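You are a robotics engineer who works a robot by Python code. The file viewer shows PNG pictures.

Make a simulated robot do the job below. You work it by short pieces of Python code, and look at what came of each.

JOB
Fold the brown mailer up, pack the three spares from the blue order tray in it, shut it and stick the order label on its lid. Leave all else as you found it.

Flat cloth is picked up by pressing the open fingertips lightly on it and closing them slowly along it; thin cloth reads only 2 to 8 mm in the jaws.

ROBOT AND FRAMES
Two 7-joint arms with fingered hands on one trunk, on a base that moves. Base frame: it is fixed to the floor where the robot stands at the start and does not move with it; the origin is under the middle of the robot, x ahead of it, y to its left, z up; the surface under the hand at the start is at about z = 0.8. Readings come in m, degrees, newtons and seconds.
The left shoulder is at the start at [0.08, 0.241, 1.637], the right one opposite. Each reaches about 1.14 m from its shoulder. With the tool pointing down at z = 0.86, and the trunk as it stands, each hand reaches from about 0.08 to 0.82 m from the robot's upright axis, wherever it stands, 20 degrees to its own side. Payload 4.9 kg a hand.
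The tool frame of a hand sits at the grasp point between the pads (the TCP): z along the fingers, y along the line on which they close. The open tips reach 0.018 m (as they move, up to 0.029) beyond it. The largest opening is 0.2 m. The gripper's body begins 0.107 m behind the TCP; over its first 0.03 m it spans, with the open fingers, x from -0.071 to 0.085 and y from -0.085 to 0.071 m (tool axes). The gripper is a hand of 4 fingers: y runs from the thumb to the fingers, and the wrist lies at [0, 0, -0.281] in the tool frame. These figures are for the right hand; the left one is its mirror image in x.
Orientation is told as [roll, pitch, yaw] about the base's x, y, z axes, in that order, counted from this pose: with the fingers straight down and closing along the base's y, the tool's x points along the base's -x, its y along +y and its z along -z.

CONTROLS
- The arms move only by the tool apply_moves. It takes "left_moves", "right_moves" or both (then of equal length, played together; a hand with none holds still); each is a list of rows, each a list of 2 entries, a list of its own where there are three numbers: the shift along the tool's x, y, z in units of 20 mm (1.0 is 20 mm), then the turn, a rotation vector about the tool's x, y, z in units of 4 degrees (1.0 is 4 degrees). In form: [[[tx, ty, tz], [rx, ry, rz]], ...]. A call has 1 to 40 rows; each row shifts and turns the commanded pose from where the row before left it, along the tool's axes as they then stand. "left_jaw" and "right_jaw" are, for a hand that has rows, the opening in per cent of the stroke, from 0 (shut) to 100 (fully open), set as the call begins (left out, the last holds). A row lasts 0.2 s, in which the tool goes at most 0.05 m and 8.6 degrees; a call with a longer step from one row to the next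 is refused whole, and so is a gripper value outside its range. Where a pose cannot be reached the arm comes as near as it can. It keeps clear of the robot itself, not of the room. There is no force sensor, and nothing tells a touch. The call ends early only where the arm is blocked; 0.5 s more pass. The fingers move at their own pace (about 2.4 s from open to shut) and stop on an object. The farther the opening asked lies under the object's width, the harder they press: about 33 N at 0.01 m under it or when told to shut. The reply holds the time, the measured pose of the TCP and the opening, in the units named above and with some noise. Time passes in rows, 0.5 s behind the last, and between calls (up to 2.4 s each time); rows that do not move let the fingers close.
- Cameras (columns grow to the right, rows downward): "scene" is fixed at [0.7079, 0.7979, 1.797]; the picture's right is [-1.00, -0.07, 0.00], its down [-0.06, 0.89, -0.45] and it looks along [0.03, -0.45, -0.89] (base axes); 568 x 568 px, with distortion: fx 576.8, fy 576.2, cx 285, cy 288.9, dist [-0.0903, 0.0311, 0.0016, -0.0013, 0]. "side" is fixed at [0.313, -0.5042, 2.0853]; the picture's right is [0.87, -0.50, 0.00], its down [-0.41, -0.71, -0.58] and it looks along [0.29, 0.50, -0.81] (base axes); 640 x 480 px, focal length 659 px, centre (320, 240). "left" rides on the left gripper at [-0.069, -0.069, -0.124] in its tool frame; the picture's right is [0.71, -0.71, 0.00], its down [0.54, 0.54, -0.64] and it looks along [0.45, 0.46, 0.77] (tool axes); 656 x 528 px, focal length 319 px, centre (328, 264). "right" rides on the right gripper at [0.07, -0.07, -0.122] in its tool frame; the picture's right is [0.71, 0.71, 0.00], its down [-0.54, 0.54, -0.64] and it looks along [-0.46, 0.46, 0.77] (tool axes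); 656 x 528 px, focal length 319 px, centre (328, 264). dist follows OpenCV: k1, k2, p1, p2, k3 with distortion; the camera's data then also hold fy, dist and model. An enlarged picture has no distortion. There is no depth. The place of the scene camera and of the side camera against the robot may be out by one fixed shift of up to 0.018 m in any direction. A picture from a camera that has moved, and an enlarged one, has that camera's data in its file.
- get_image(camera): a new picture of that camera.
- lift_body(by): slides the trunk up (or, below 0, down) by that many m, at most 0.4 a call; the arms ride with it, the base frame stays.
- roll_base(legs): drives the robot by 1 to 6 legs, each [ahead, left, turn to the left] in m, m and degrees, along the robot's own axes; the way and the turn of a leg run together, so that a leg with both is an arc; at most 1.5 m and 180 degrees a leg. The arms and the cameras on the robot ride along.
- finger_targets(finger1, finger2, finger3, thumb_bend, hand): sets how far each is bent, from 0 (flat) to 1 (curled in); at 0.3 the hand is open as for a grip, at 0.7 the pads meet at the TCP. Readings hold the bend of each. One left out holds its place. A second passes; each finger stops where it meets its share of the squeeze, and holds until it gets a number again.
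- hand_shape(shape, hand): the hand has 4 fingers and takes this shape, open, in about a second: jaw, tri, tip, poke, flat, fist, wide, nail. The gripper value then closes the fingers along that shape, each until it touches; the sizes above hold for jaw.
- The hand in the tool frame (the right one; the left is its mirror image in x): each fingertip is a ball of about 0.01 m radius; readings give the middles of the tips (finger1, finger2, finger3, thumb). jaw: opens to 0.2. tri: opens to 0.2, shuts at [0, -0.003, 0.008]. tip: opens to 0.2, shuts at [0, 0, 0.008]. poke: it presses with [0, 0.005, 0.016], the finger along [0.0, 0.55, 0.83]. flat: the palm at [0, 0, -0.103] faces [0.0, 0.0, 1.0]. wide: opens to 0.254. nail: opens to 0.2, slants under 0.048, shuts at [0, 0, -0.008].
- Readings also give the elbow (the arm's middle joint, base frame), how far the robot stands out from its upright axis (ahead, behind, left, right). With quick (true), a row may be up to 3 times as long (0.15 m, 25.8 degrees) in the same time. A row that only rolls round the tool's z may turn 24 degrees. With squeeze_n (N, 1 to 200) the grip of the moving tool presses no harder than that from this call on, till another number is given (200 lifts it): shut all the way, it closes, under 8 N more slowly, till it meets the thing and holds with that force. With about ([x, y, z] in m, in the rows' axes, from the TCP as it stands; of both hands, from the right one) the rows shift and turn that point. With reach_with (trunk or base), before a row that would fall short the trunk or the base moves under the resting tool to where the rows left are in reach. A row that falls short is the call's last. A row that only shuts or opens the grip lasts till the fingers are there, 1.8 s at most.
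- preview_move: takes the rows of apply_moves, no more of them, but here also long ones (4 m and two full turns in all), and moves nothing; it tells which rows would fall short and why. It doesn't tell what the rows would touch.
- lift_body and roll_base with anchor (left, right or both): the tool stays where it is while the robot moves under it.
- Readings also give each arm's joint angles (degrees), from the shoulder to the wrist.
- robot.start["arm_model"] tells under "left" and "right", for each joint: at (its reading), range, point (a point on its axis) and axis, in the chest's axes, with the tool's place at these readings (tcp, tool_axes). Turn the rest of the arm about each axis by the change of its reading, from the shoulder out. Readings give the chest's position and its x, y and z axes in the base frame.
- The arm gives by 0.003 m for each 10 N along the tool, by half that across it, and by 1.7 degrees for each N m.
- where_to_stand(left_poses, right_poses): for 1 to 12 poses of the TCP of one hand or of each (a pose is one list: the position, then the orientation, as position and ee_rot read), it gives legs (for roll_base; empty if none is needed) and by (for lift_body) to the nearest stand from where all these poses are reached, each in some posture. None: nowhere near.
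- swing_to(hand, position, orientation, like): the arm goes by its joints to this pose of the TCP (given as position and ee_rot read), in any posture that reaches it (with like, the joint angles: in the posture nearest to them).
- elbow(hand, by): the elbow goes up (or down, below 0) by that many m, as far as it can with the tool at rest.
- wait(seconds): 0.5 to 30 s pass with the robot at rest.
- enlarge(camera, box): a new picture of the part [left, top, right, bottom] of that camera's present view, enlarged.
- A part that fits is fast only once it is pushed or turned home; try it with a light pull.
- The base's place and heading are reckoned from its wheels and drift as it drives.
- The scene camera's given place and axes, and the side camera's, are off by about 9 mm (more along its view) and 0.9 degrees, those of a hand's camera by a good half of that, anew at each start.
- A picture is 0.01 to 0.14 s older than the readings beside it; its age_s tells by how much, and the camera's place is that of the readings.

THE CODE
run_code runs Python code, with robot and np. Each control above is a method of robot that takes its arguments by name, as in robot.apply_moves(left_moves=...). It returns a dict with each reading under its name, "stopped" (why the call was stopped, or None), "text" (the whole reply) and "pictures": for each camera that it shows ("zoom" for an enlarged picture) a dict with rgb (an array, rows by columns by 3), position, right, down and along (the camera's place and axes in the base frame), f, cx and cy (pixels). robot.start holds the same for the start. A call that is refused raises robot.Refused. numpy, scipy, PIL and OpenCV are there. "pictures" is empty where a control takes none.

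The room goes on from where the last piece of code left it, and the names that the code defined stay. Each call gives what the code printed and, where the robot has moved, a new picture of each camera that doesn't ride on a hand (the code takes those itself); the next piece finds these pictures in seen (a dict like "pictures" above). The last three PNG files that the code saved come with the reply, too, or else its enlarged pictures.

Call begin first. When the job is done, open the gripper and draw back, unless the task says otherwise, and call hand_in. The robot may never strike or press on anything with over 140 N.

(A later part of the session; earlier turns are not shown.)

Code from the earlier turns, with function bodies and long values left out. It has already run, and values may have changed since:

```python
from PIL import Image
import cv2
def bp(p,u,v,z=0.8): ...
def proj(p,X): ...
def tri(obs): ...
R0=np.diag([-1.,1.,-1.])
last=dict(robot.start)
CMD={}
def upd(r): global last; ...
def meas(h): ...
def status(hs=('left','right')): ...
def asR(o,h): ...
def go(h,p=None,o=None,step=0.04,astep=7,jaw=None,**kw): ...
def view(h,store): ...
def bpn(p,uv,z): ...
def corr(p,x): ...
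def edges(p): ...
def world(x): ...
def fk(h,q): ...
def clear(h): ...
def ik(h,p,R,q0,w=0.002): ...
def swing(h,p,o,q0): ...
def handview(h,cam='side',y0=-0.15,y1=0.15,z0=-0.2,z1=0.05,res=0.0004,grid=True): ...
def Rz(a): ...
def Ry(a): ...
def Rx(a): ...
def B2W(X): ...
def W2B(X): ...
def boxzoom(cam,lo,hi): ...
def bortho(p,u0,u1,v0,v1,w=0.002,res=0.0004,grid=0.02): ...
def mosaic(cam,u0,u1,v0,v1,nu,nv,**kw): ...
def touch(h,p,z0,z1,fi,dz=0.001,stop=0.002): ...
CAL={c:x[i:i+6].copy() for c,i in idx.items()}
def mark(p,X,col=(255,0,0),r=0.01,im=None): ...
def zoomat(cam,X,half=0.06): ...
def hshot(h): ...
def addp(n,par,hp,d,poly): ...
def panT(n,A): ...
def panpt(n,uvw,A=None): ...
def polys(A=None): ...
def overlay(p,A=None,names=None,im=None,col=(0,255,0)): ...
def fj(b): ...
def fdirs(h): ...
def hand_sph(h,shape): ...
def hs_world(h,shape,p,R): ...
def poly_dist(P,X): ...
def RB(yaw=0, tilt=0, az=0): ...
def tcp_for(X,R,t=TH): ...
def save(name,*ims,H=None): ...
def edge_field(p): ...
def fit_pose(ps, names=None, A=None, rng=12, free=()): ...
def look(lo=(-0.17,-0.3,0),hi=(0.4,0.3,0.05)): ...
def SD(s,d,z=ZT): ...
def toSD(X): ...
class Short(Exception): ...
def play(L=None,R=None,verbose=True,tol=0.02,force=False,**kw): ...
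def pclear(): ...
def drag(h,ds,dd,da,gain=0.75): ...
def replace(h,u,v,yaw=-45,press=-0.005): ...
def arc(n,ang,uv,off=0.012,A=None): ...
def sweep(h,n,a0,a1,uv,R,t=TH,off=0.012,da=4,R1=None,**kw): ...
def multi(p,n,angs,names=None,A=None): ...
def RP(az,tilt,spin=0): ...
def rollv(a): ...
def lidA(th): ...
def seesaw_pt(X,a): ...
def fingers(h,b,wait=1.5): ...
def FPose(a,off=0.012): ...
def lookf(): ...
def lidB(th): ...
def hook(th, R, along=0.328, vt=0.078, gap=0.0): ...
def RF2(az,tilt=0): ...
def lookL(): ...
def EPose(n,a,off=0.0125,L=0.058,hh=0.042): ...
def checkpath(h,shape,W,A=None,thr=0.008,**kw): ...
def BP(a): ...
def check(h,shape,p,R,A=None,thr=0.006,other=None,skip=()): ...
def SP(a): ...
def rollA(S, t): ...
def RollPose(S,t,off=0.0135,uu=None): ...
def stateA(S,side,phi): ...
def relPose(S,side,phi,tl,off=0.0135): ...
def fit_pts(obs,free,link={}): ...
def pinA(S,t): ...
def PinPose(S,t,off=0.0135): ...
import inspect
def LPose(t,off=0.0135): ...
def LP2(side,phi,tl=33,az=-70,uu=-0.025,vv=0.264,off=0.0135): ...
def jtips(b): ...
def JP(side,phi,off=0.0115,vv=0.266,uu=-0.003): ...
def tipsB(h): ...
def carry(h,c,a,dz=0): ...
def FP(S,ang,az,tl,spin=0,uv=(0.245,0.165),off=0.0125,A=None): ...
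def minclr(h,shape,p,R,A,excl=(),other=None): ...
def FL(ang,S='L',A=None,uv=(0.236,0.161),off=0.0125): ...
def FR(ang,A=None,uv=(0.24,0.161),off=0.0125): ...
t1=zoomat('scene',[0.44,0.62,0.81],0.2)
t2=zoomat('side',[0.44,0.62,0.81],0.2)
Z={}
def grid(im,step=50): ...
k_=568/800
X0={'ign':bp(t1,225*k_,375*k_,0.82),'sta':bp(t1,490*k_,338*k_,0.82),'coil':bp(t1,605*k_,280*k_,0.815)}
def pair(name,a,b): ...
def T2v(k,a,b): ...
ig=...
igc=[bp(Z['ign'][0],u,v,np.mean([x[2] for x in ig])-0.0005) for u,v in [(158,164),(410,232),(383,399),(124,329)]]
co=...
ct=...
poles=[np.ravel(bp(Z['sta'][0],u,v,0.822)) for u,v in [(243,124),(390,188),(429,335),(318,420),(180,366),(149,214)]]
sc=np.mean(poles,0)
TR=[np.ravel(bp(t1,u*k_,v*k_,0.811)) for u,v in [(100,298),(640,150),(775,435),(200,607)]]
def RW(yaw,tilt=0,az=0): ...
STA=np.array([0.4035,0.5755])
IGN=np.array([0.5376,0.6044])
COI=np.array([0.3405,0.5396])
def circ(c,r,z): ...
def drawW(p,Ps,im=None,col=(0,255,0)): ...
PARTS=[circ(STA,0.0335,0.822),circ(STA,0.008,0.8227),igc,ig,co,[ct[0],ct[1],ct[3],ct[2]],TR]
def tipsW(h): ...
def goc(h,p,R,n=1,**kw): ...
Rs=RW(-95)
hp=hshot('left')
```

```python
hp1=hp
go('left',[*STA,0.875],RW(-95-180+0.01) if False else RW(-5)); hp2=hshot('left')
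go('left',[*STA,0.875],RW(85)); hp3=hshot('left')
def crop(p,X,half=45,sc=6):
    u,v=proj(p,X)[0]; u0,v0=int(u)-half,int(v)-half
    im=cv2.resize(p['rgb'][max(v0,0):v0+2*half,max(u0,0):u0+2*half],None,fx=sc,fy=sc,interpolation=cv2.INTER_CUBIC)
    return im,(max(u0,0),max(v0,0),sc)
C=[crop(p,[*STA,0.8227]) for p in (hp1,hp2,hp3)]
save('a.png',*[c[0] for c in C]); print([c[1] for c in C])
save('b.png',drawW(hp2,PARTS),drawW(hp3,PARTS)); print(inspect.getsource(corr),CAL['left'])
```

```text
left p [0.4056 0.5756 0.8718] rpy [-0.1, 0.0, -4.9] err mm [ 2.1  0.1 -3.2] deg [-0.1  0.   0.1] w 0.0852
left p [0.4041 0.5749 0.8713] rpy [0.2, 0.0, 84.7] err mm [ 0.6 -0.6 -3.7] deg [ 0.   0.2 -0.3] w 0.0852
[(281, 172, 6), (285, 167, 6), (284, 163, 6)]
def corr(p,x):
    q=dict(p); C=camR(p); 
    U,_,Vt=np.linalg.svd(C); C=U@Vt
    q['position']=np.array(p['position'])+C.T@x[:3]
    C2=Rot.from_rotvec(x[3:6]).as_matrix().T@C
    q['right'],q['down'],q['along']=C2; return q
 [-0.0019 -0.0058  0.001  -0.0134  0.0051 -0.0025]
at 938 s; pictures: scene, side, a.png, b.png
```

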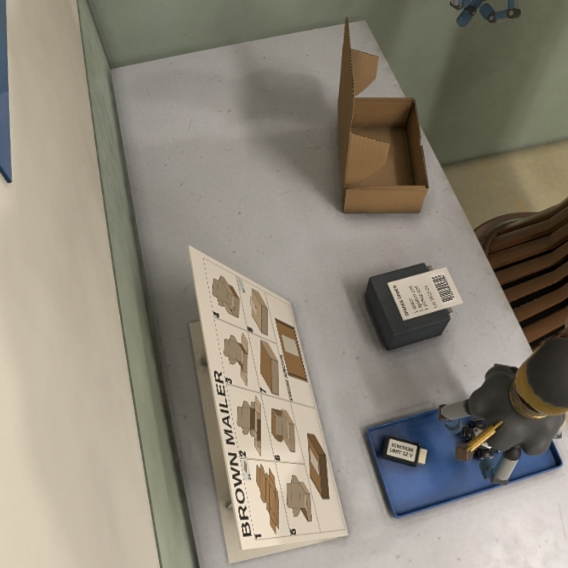

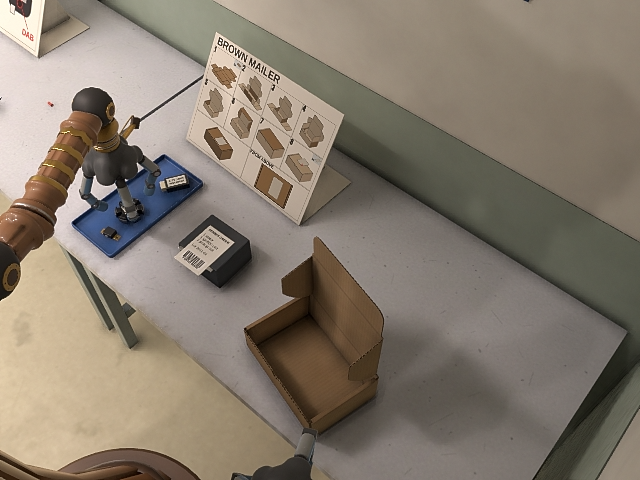

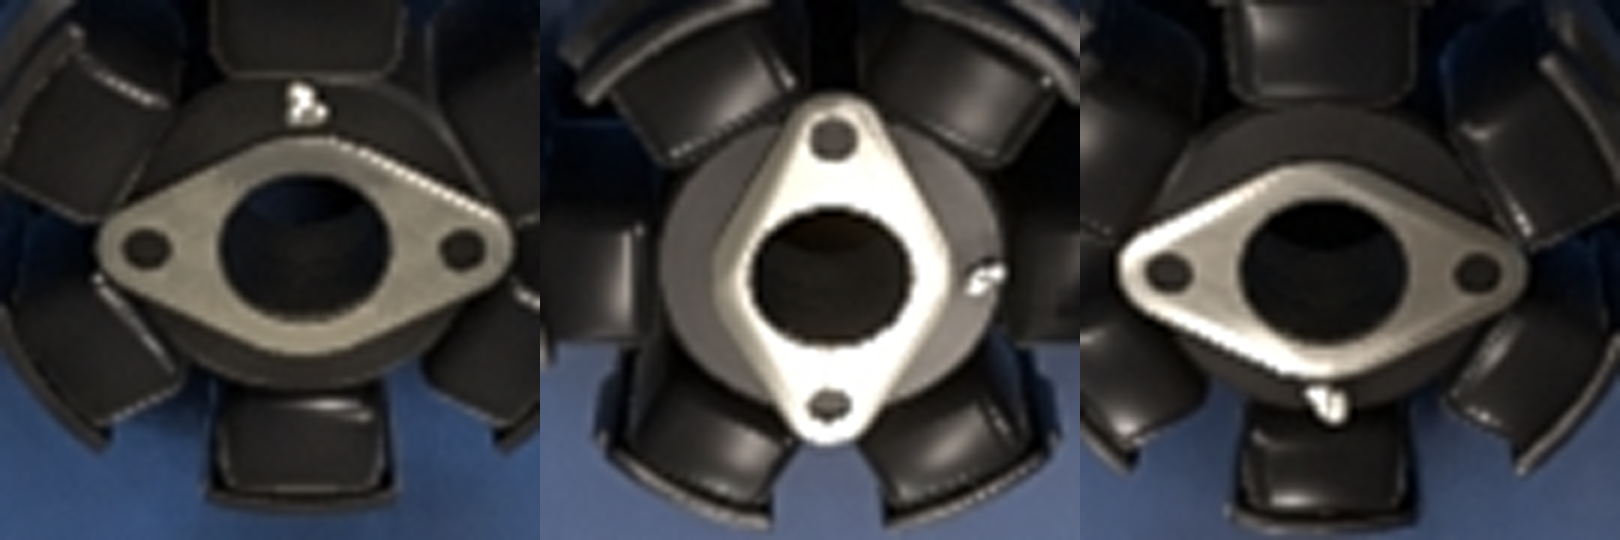

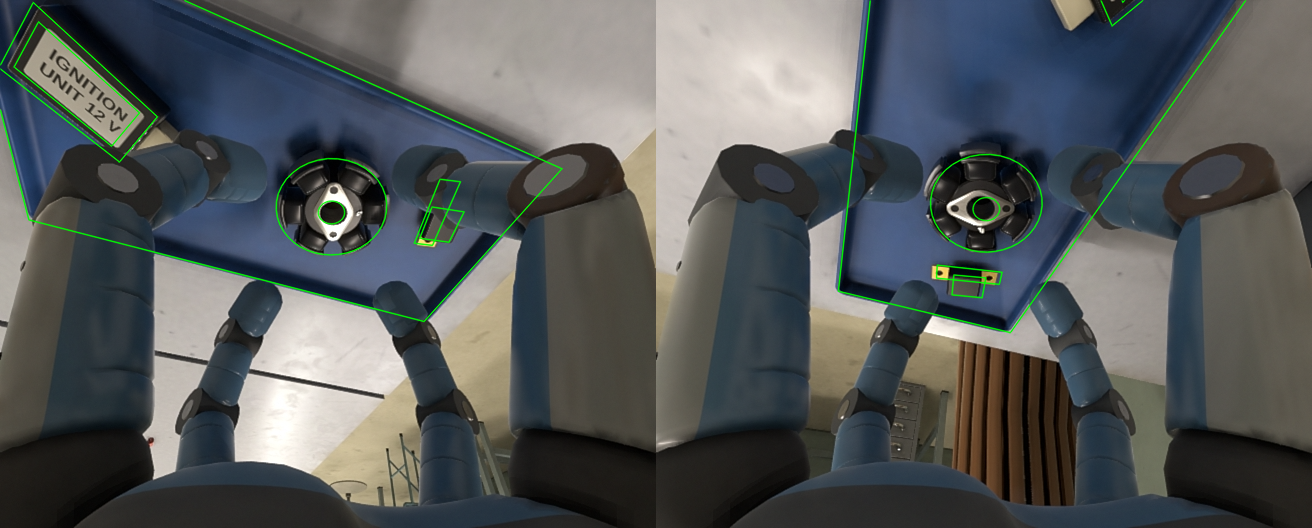

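```python
def cp(c,x,y): return (c[1][0]+(x+0.5)/c[1][2]-0.5,c[1][1]+(y+0.5)/c[1][2]-0.5)
X,e=tri([(hp1,*cp(C[0],304,248)),(hp2,*cp(C[1],831-540,272)),(hp3,*cp(C[2],1323-1080,273))]); print(X,e)
dXY=X[:2]-np.array([0.4041,0.5755]); print(dXY)
STA=STA+dXY; IGN=IGN+dXY; COI=COI+dXY; PARTS=[np.array(P)+np.r_[dXY,0] for P in PARTS]
go('left',[*STA,0.875],RW(-5)); goc('left',[*STA,0.85],Rs,astep=8)
goc('left',[*STA,0.8235],Rs,step=0.007); print(tipsW('left'))
a=hshot('left')['rgb']
play(L=[CMD['left']]*6,left_jaw=0,squeeze_n=20); upd(robot.wait(seconds=0.5)); print(tipsW('left'),last['left_width'],last['left_bend'])
save('a.png',a,hshot('left')['rgb'])
```

```text
[0.4005 0.5768 0.8187] [np.float64(0.0003051614554032191), np.float64(0.0006551853645453036), np.float64(0.0006542545890619245)]
[-0.0036  0.0013]
left p [0.401  0.5771 0.8717] rpy [-0.2, 0.1, -5.2] err mm [ 1.1  0.3 -3.3] deg [-0.2  0.1 -0.2] w 0.0852
left off mm [ 0.6 -2.7  1.2] cmd-p [ 0.3 -2.2  3. ]
left off mm [ 0.6 -0.1 -0.5] cmd-p [-0.4  0.8  0.8]
[[0.396  0.5241 0.8146]
 [0.4532 0.5717 0.815 ]
 [0.4058 0.6282 0.8154]
 [0.3495 0.5818 0.8152]]
left p [0.3997 0.5776 0.8237] rpy [0.0, 0.0, -95.2] err mm [ 0.2 -0.1 -0.6] deg [-0.   0.  -0.2] w 0.0642
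[[0.3969 0.5365 0.8173]
 [0.4433 0.5744 0.8169]
 [0.4032 0.6188 0.8159]
 [0.3615 0.5815 0.8159]] 0.0643 [0.57, 0.57, 0.58, 0.58]
at 949 s; pictures: scene, side, a.png
```

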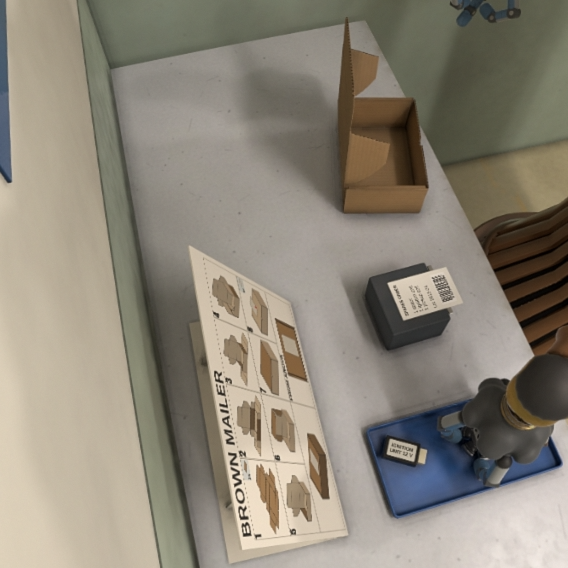

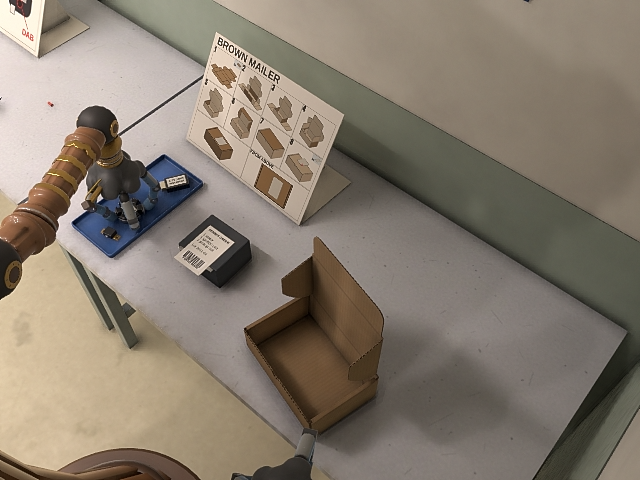

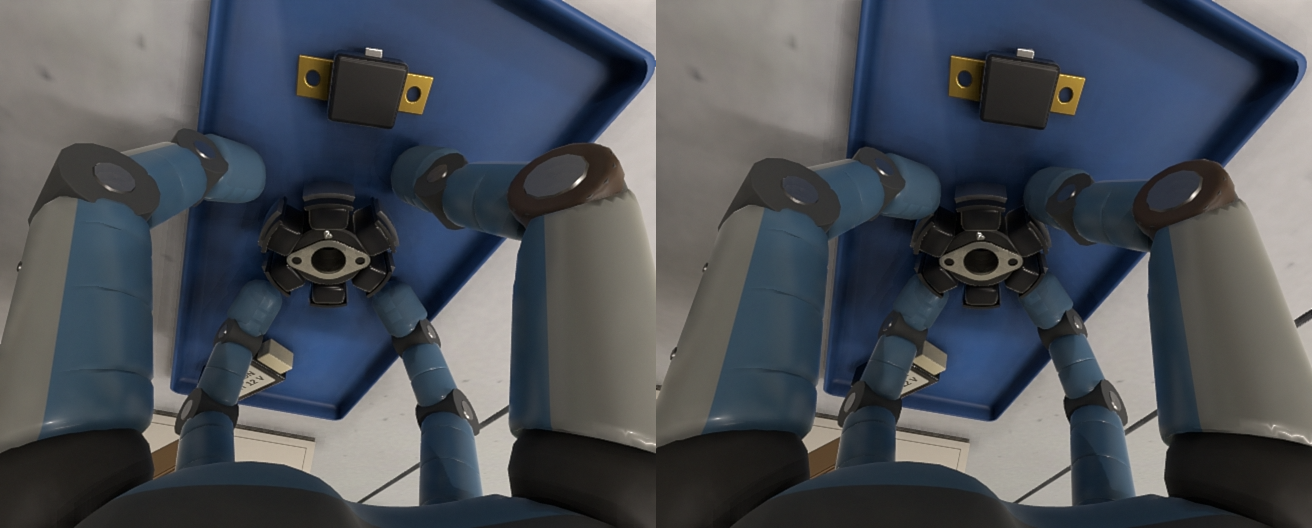

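```python
p,R=CMD['left']; zg=meas('left')[0][2]
go('left',p+[0,0,0.015],R,step=0.004); upd(robot.wait(seconds=1)); print(tipsW('left'),last['left_width'])
X=meas('left')[0]
save('a.png',hshot('left')['rgb'],zoomat('side',X-[0,0,0.005],0.05)['rgb'],zoomat('scene',X-[0,0,0.005],0.06)['rgb'])
```

```text
left p [0.3992 0.5778 0.8364] rpy [0.0, -0.1, -95.2] err mm [-0.3  0.1 -2.9] deg [-0.1  0.  -0.2] w 0.0644
[[0.3965 0.5367 0.8299]
 [0.4428 0.5748 0.8295]
 [0.4026 0.619  0.8285]
 [0.361  0.5815 0.8285]] 0.0644
at 951 s; pictures: scene, side, a.png
```

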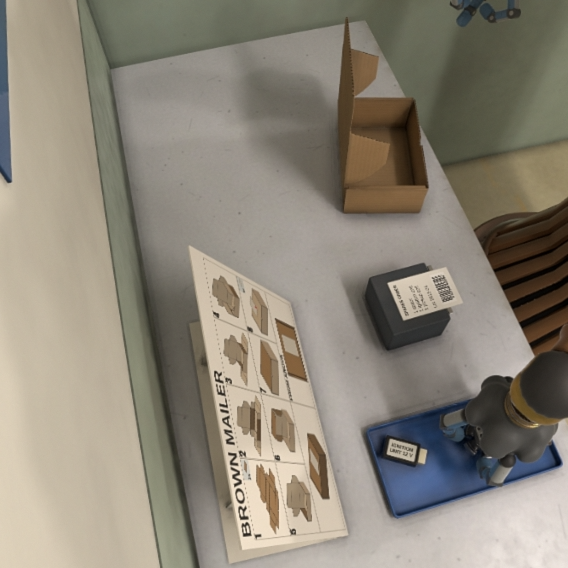

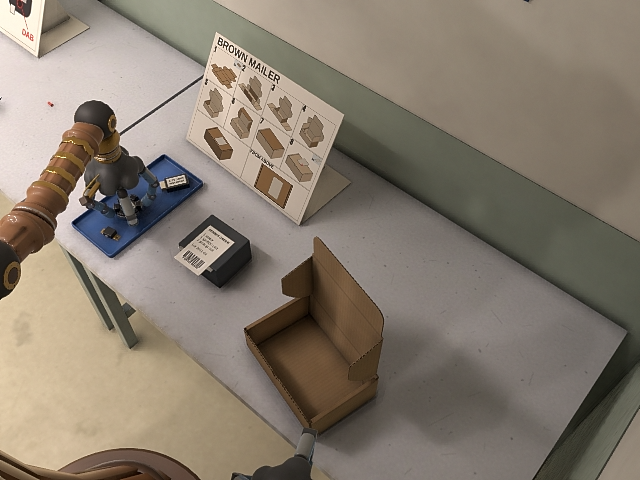

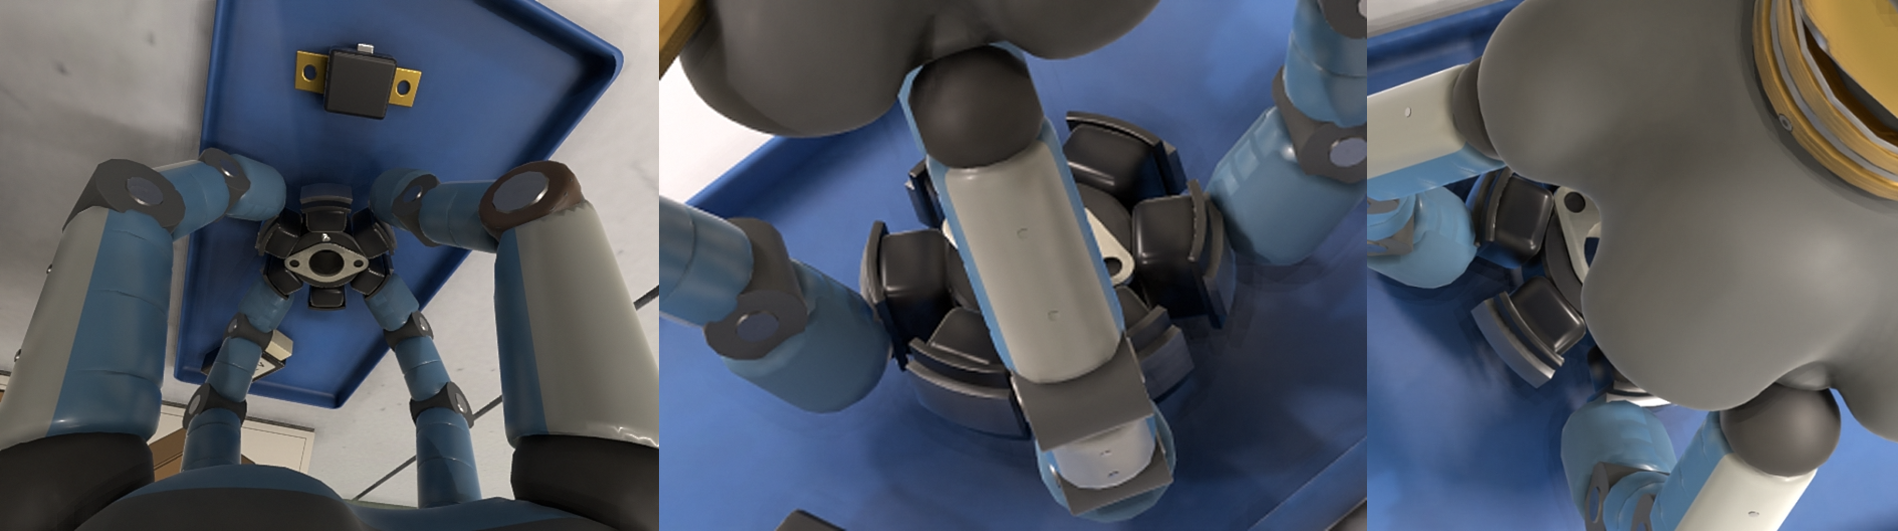

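```python
RK=RB(-135,0,0); SHs=[0.575]*4
oth=('right','poke',*meas('right'))
W=[(np.array([*STA,0.965]),Rs),(np.array([0.47,0.30,0.965]),RW(-120)),(B2W([-0.08,0.16,0.15]),RK),(B2W([-0.08,-0.01,0.14]),RK),(B2W([-0.005,-0.03,0.125]),RK),(B2W([-0.004,-0.034,0.04]),RK)]
checkpath('left',SHs,W,other=oth)
for w in W[:-1]: go('left',*w,step=0.025,verbose=False)
status(['left']); print(last['left_width'])
hp=hshot('left'); save('a.png',overlay(hp))
```

```text
leg 0 {}
leg 1 {}
leg 2 {}
leg 3 {}
leg 4 {}
leg 5 {'flapR/palm': 2}
left p [ 0.5752 -0.0292  0.9245] rpy [0.3, -0.3, -130.3] err mm [-1.5 -2.  -0.5] deg [-0.4 -0.   0.1] w 0.0643
0.0643
at 961 s; pictures: scene, side, a.png
```

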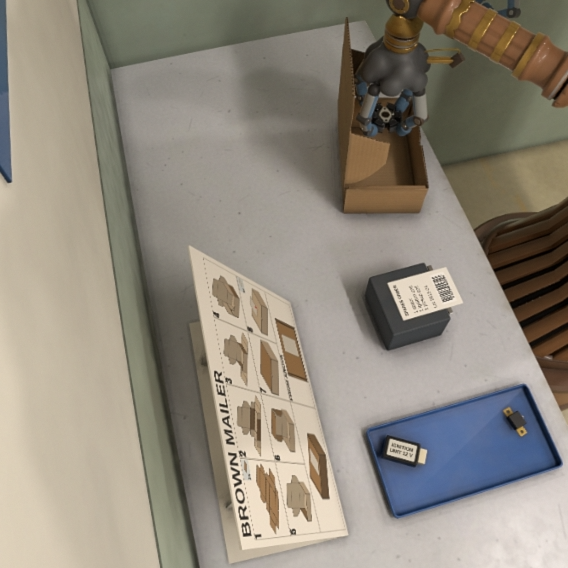

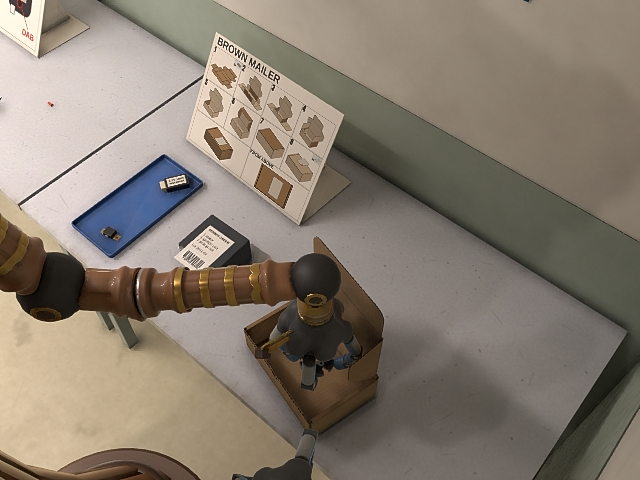

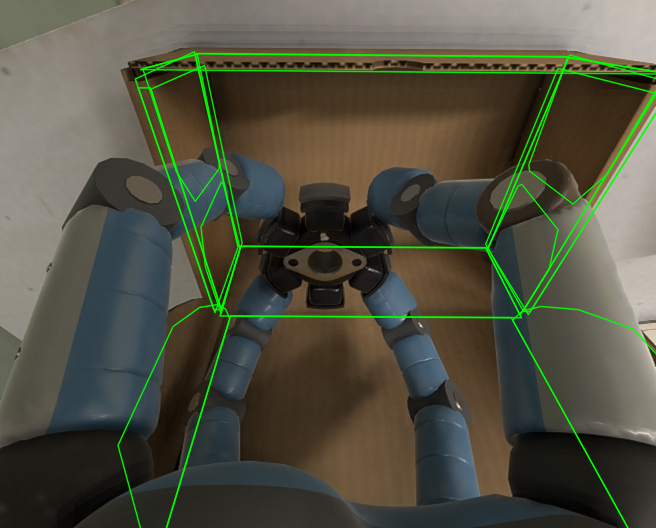

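```python
goc('left',B2W([-0.004,-0.037,0.045]),RK,step=0.015)
d=CMD['left'][0]-meas('left')[0]
go('left',B2W([-0.004,-0.037,0.0225])+np.clip(d,-0.004,0.004),RK,step=0.004); print(W2B(meas('left')[0]))
if W2B(meas('left')[0])[2]>0.0245: go('left',CMD['left'][0]-[0,0,0.002],RK); print(W2B(meas('left')[0]))
a=hshot('left')['rgb']
play(L=[CMD['left']]*4,left_jaw=41); upd(robot.wait(seconds=0.5)); print(tipsB('left'))
go('left',B2W([-0.006,-0.034,0.06]),RK,step=0.012); go('left',B2W([-0.01,-0.02,0.125]),RK,step=0.025)
b=hshot('left')['rgb']
go('left',B2W([-0.095,-0.01,0.14]),RK); go('left',B2W([-0.095,0.16,0.16]),RK)
save('a.png',a,b)
```

```text
left off mm [-1.5 -0.7  0.7] cmd-p [-1.7  0.1  0.2]
left p [ 0.5799 -0.0352  0.8222] rpy [0.3, -0.3, -130.3] err mm [ 1.8 -1.8  0.2] deg [-0.4 -0.   0.1] w 0.0638
[-0.0024 -0.0382  0.0222]
left p [ 0.5798 -0.0347  0.823 ] rpy [0.3, -0.2, -130.3] err mm [ 1.7 -1.3  1. ] deg [-0.3 -0.1  0.1] w 0.0829
[[-0.0379 -0.0733  0.0155]
 [ 0.0336 -0.0734  0.0153]
 [ 0.0346  0.0002  0.015 ]
 [-0.0379 -0.0016  0.0147]]
left p [ 0.5769 -0.031   0.8592] rpy [0.4, -0.2, -130.3] err mm [ 0.9  0.3 -0.8] deg [-0.4 -0.2  0.1] w 0.083
left p [ 0.5704 -0.019   0.925 ] rpy [0.4, -0.2, -130.3] err mm [-0.5 -1.3  0. ] deg [-0.4 -0.2  0.1] w 0.083
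left p [ 0.4831 -0.0157  0.9397] rpy [0.4, -0.1, -130.1] err mm [-2.2 -1.2 -0.3] deg [-0.3 -0.2  0.3] w 0.083
left p [0.4711 0.157  0.9583] rpy [0.4, -0.2, -130.4] err mm [-0.6  2.1 -1.7] deg [-0.4 -0.2  0. ] w 0.083
at 973 s; pictures: scene, side, a.png
```

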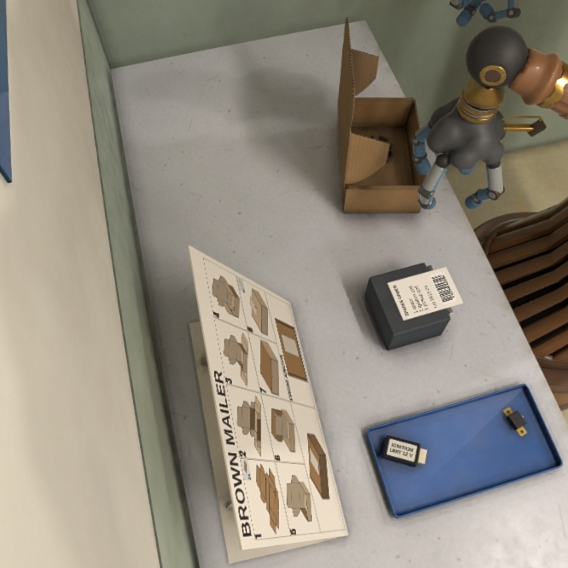

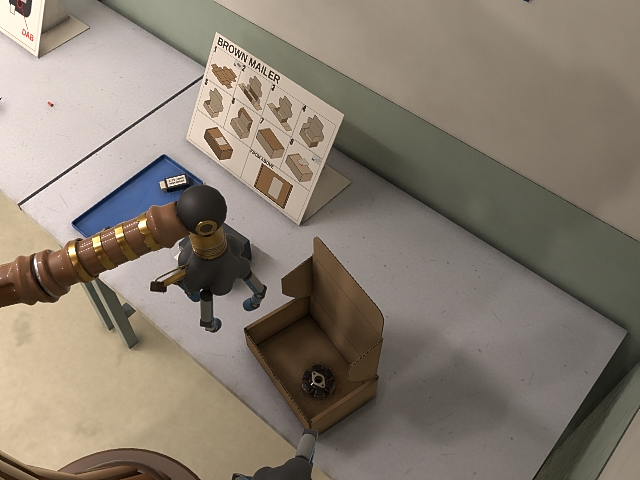

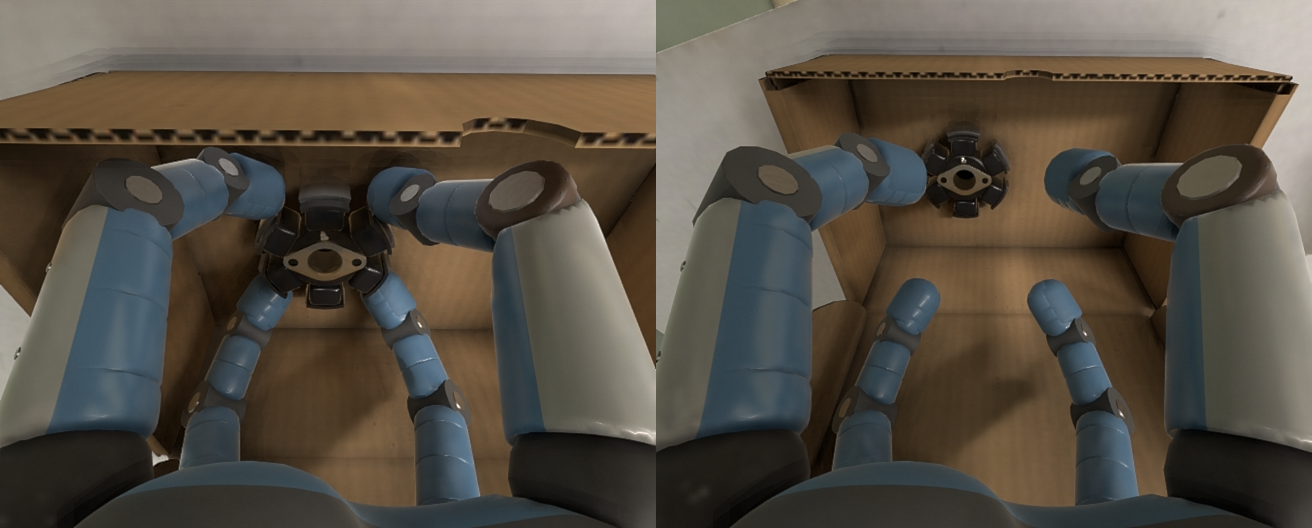

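```python
Ri=RW(-101.2); G=IGN+0.002*np.array([-0.981,0.194])
go('left',[0.47,0.35,0.975],RW(-115)); go('left',[*G,0.93],Ri); clear('left')
fingers('left',[0.595,0.40,0.595,0.48],wait=1.0)
print(check('left',[0.595,0.4,0.595,0.48],[*G,0.822],Ri,thr=0.03))
goc('left',[*G,0.855],Ri,step=0.02); print(tipsW('left'))
hp=hshot('left'); save('a.png',drawW(hp,PARTS[2:]),H=800)
```

```text
left p [0.4687 0.3528 0.9743] rpy [0.1, -0.5, -114.9] err mm [-1.3  2.8 -0.7] deg [-0.5  0.1  0.1] w 0.0829
left p [0.5315 0.6055 0.9295] rpy [-0.1, -0.4, -101.3] err mm [-0.6 -0.6 -0.5] deg [-0.4  0.2 -0.1] w 0.0829
left elbow [0.2496 0.3045 1.2034] wall clr elbow 0.913 wrist 1.106 q [12.9, 18.7, 35.1, 81.3, -10.6, -96.8, -59.1]
[[-0.0358, 0.0001, 0.0076], [0.0002, 0.085, 0.0073], [0.0371, 0.0008, 0.0077], [-0.0004, -0.0635, 0.0079]]
table/f0.2:10 table/f0.tip:3 table/f1.2:11 table/f1.tip:3 table/f2.2:10 table/f2.tip:3 table/f3.2:11 table/f3.tip:3 card/f1.2:25 card/f1.tip:24
left off mm [ 0.6  0.3 -0.2] cmd-p [0.8 1.2 3. ]
[[0.5258 0.5712 0.8474]
 [0.6161 0.5899 0.8474]
 [0.5407 0.6426 0.8469]
 [0.4703 0.6184 0.847 ]]
at 981 s; pictures: scene, side, a.png
```

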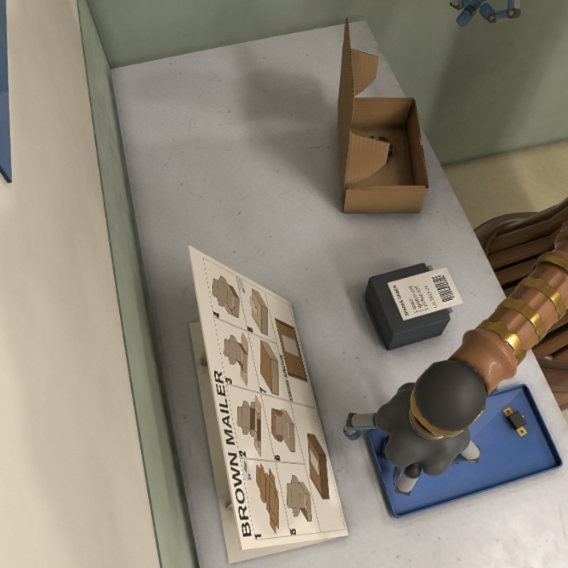

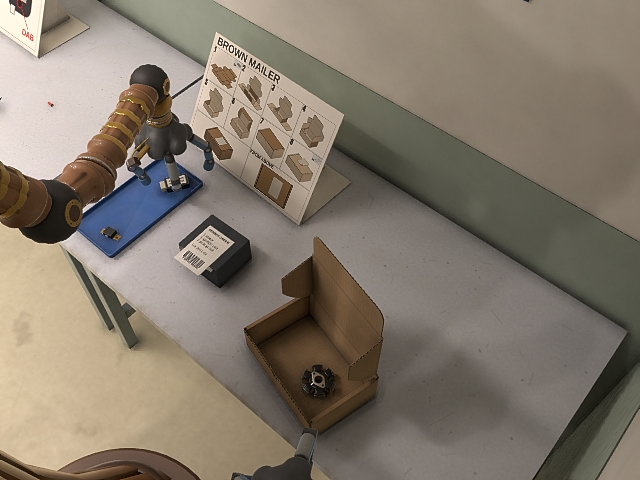

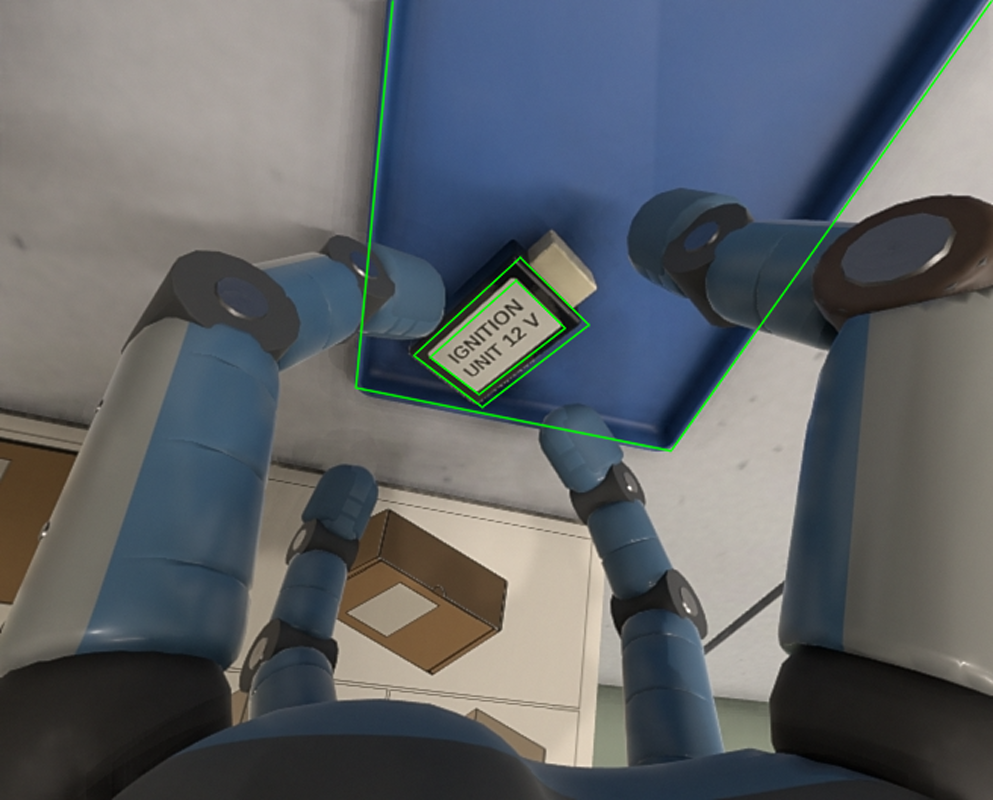

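```python
d=CMD['left'][0]-meas('left')[0]
go('left',np.r_[G,0.830]+d,Ri,step=0.008); d=CMD['left'][0]-meas('left')[0]
go('left',np.r_[G,0.8228]+np.clip(d,-0.004,0.004),Ri,step=0.004); print(tipsW('left'))
a=hshot('left')['rgb']
upd(robot.finger_targets(finger1=0.72,finger3=0.72,hand='left')); upd(robot.wait(seconds=1)); print(tipsW('left'),last['left_bend'])
p,R=CMD['left']; go('left',p+[0,0,0.025],R,step=0.005); upd(robot.wait(seconds=0.5)); print(tipsW('left'))
X=meas('left')[0]
save('a.png',a,hshot('left')['rgb'],zoomat('side',X-[0,0,0.005],0.06)['rgb'])
```

```text
left p [0.5321 0.6065 0.8296] rpy [-0.1, -0.3, -101.3] err mm [-0.1 -0.6 -3.6] deg [-0.3  0.2 -0.1] w 0.0593
left p [0.5314 0.6067 0.8226] rpy [0.0, -0.3, -101.3] err mm [-0.7 -0.  -3.8] deg [-0.3  0.1 -0.1] w 0.0595
[[0.5245 0.5715 0.8152]
 [0.6148 0.5902 0.8153]
 [0.5394 0.6429 0.8147]
 [0.469  0.6187 0.8147]]
[[0.5246 0.5696 0.8145]
 [0.6156 0.589  0.817 ]
 [0.5397 0.6412 0.8145]
 [0.4699 0.6175 0.8162]] [0.59, 0.4, 0.59, 0.48]
left p [0.5325 0.6065 0.8494] rpy [0.0, -0.2, -101.3] err mm [ 0.4 -0.2 -2. ] deg [-0.2  0.  -0.1] w 0.0608
[[0.5252 0.5685 0.8385]
 [0.6161 0.59   0.8419]
 [0.5398 0.6435 0.8376]
 [0.4703 0.6185 0.8413]]
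at 987 s; pictures: scene, side, a.png
```

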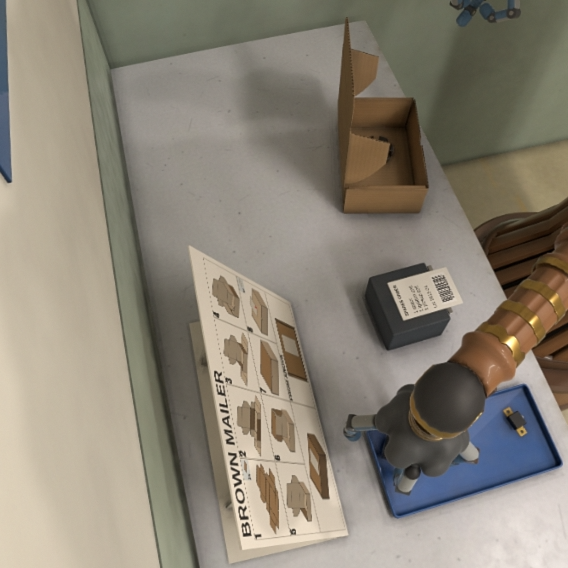

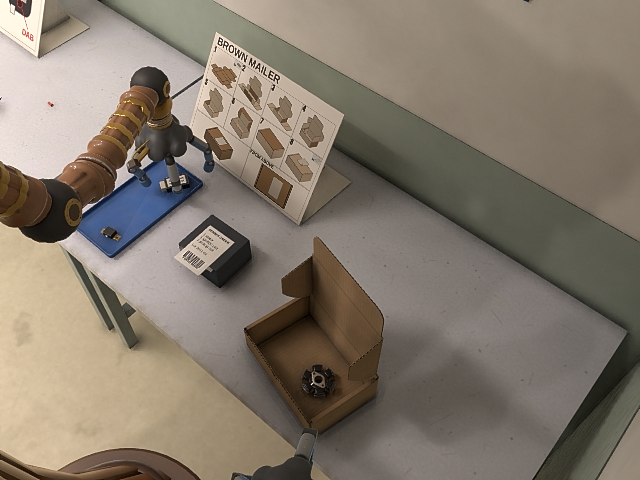

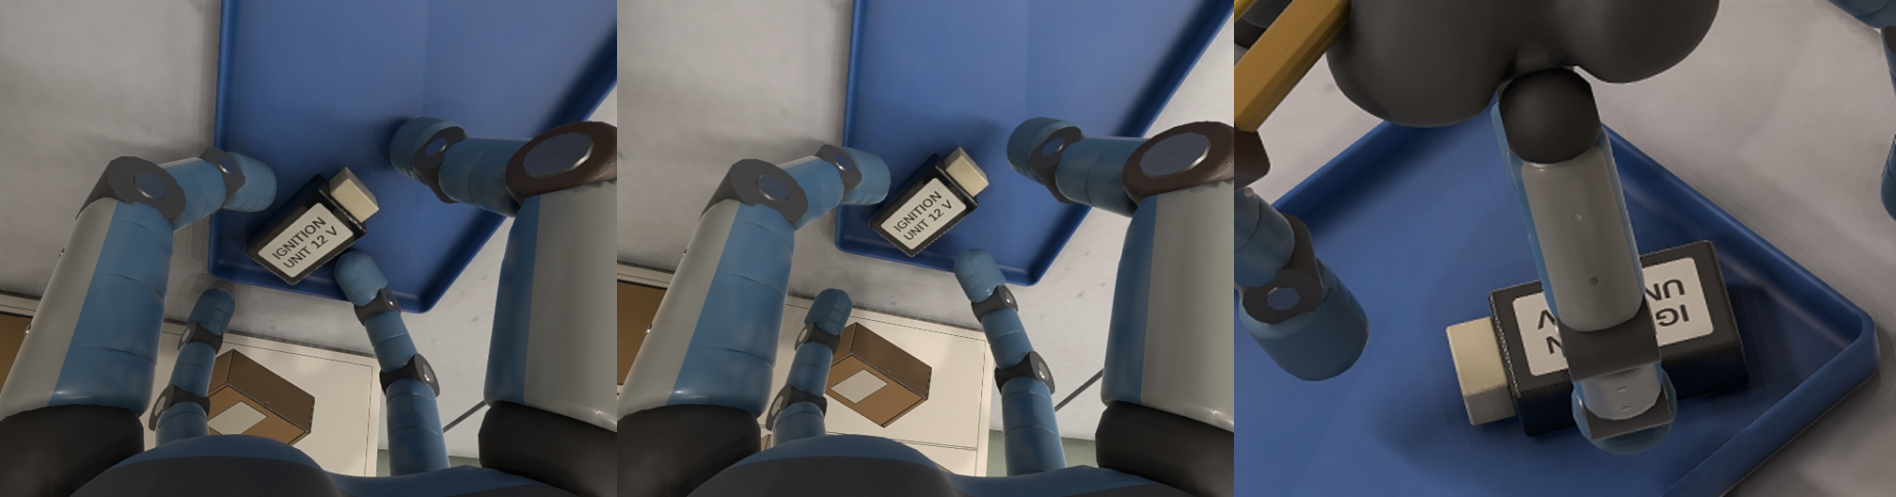

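```python
upd(robot.finger_targets(finger1=0.57,finger3=0.57,hand='left')); upd(robot.finger_targets(finger1=0.595,finger3=0.595,hand='left')); upd(robot.wait(seconds=0.5)); print(last['left_fingertips'])
d=CMD['left'][0]-meas('left')[0]
go('left',np.r_[G,0.832]+d,Ri,step=0.008); d=CMD['left'][0]-meas('left')[0]
go('left',np.r_[G,0.8245]+np.clip(d,-0.004,0.004),Ri,step=0.004); print(tipsW('left'))
for b in [0.61,0.62,0.63,0.65,0.70]:
    upd(robot.finger_targets(finger1=b,finger3=b,hand='left')); t=tipsW('left'); print(b,t[[0,2]].tolist(),np.linalg.norm(t[0]-t[2]).round(4),last['left_bend'],meas('left')[0][2])
```

```text
[[-0.0376, 0.0005, 0.0076], [0.0002, 0.085, 0.0073], [0.0376, 0.0, 0.0087], [-0.0004, -0.0635, 0.0079]]
left p [0.5319 0.6058 0.8311] rpy [0.0, -0.2, -101.3] err mm [ 0.4 -0.5 -3.2] deg [-0.2  0.  -0.1] w 0.0597
left p [0.5314 0.606  0.8259] rpy [0.0, -0.2, -101.3] err mm [-0.2 -0.7 -1.8] deg [-0.2  0.  -0.1] w 0.0597
[[0.5245 0.569  0.8184]
 [0.6148 0.5895 0.8186]
 [0.5388 0.6428 0.8171]
 [0.469  0.618  0.818 ]]
0.61 [[0.5236, 0.5732, 0.8165], [0.5366, 0.6361, 0.8153]] 0.0642 [0.61, 0.4, 0.61, 0.48] 0.8244
0.62 [[0.5244, 0.5758, 0.8168], [0.5367, 0.6341, 0.8155]] 0.0596 [0.62, 0.4, 0.62, 0.48] 0.8244
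0.63 [[0.5261, 0.578, 0.8165], [0.5365, 0.6318, 0.8171]] 0.0548 [0.63, 0.4, 0.63, 0.48] 0.8242
0.65 [[0.5263, 0.5781, 0.8164], [0.5361, 0.6309, 0.8152]] 0.0537 [0.62, 0.4, 0.63, 0.48] 0.8265
0.7 [[0.5274, 0.58, 0.8147], [0.5372, 0.631, 0.8145]] 0.0519 [0.61, 0.4, 0.62, 0.48] 0.8273
at 997 s; pictures: scene, side
```

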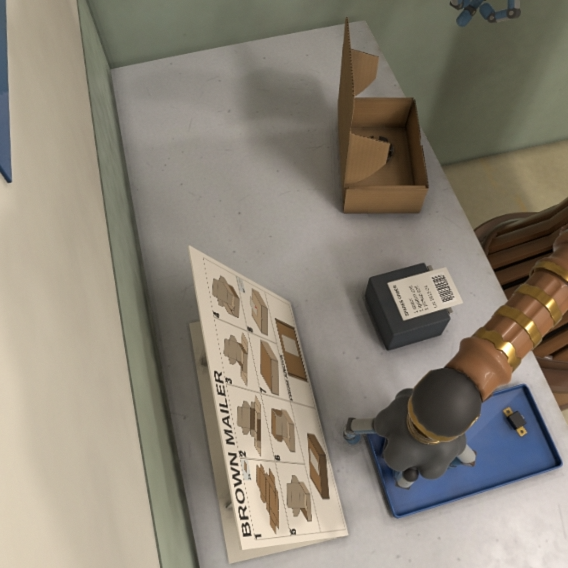

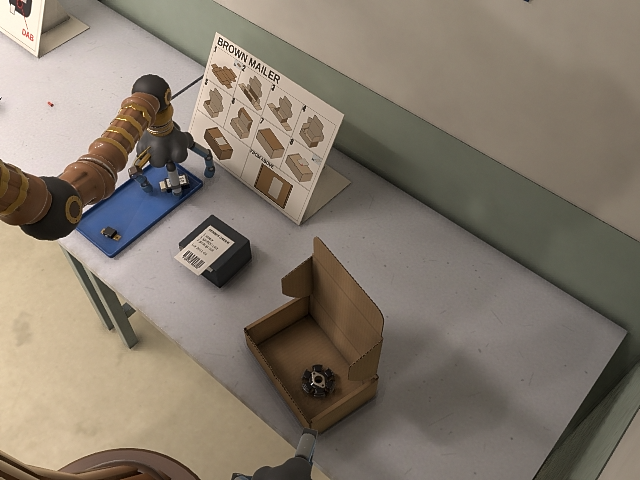

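```python
p,R=CMD['left']; go('left',p+[0,0,0.025],R,step=0.005); upd(robot.wait(seconds=0.5)); print(tipsW('left'),last['left_fingertips'])
X=meas('left')[0]
save('a.png',hshot('left')['rgb'],zoomat('side',X-[0,0,0.005],0.06)['rgb'],zoomat('scene',X-[0,0,0.005],0.08)['rgb'])
```

```text
left p [0.5333 0.6063 0.8513] rpy [0.0, -0.2, -101.3] err mm [ 1.7 -0.4 -1.4] deg [-0.2  0.  -0.1] w 0.0542
[[0.5265 0.5804 0.8377]
 [0.6167 0.5898 0.8437]
 [0.5381 0.6327 0.8365]
 [0.4709 0.6183 0.8431]] [[-0.0267, -0.0016, 0.0134], [0.0002, 0.085, 0.0073], [0.0269, -0.0005, 0.0144], [-0.0004, -0.0635, 0.0079]]
at 999 s; pictures: scene, side, a.png
```

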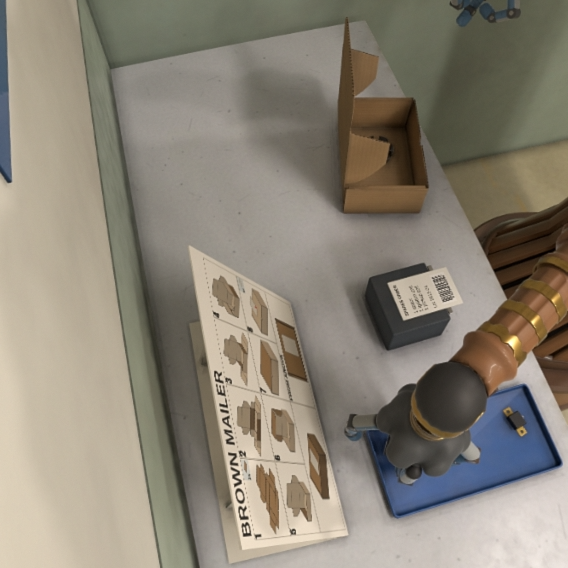

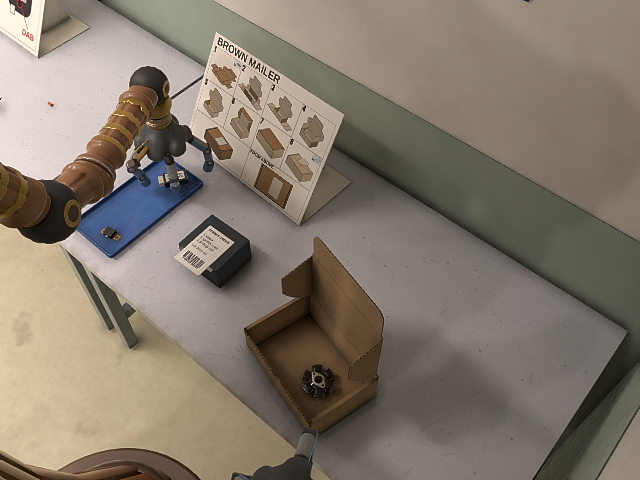

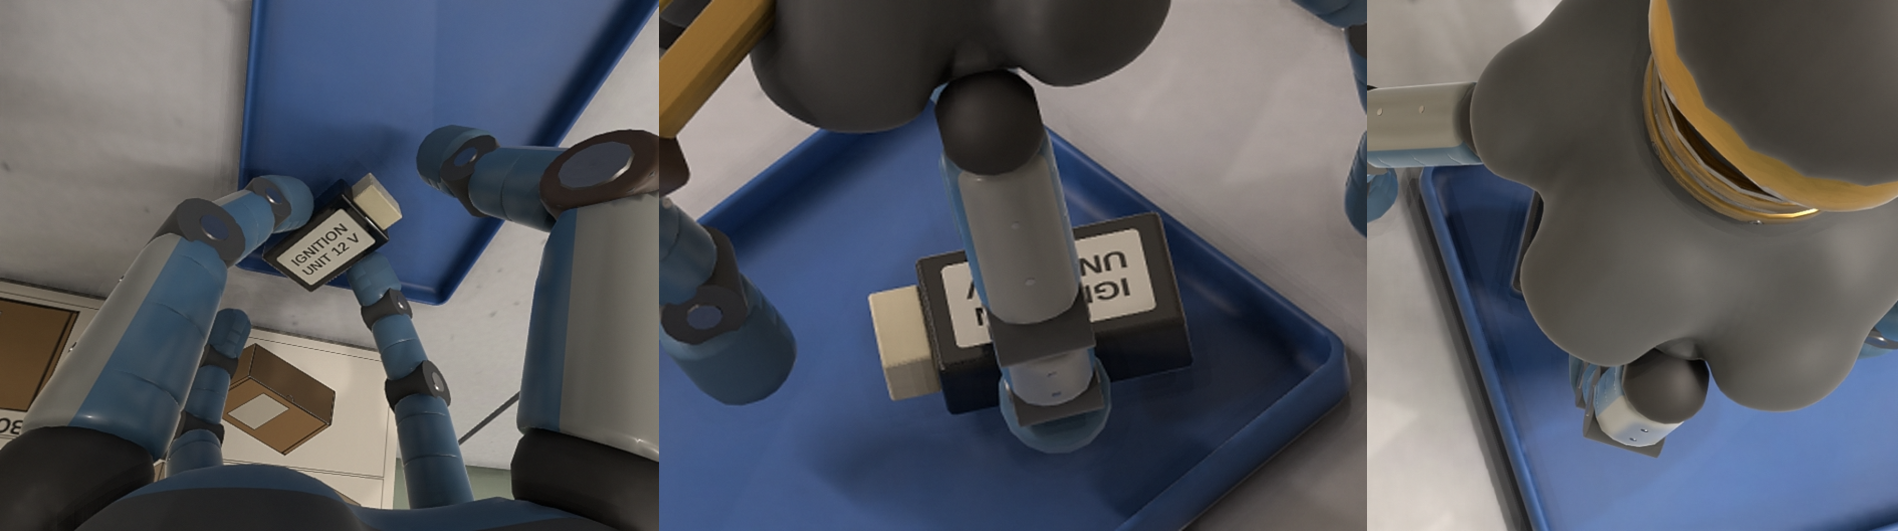

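```python
upd(robot.finger_targets(finger2=0.55,thumb_bend=0.53,hand='left')); upd(robot.wait(seconds=0.5)); print(last['left_fingertips'])
SHi=[0.62,0.55,0.62,0.53]
W=[(np.array([*G,0.965]),Ri),(np.array([0.49,0.30,0.97]),RW(-120)),(B2W([-0.085,0.16,0.15]),RK),(B2W([-0.085,0.03,0.14]),RK),(B2W([-0.005,0.026,0.125]),RK),(B2W([-0.003,0.036,0.05]),RK),(B2W([-0.003,0.036,0.028]),RK)]
checkpath('left',SHi,W,other=oth)
for w in W[:-2]: go('left',*w,step=0.025,verbose=False)
status(['left']); print(last['left_fingertips'])
hp=hshot('left'); save('a.png',overlay(hp))
```

```text
[[-0.0275, -0.0019, 0.0151], [0.0002, 0.0582, 0.0081], [0.0269, -0.0005, 0.0144], [-0.0002, -0.0526, 0.0081]]
leg 0 {}
leg 1 {}
leg 2 {}
leg 3 {}
leg 4 {}
leg 5 {'flapL/palm': 5}
leg 6 {'stripL/f3.1': 8, 'floor/f2.tip': 7, 'floor/f1.tip': 7, 'flapL/palm': 5, 'floor/f3.tip': 7, 'innerL/f3.1': 8, 'floor/f0.tip': 7}
left p [0.5707 0.028  0.9223] rpy [0.0, -0.4, -130.5] err mm [-1.5 -0.6 -2.7] deg [-0.3  0.3 -0.1] w 0.0426
[[-0.0275, -0.0019, 0.0151], [0.0002, 0.0582, 0.0081], [0.0269, -0.0005, 0.0144], [-0.0002, -0.0526, 0.0081]]
at 1011 s; pictures: scene, side, a.png
```

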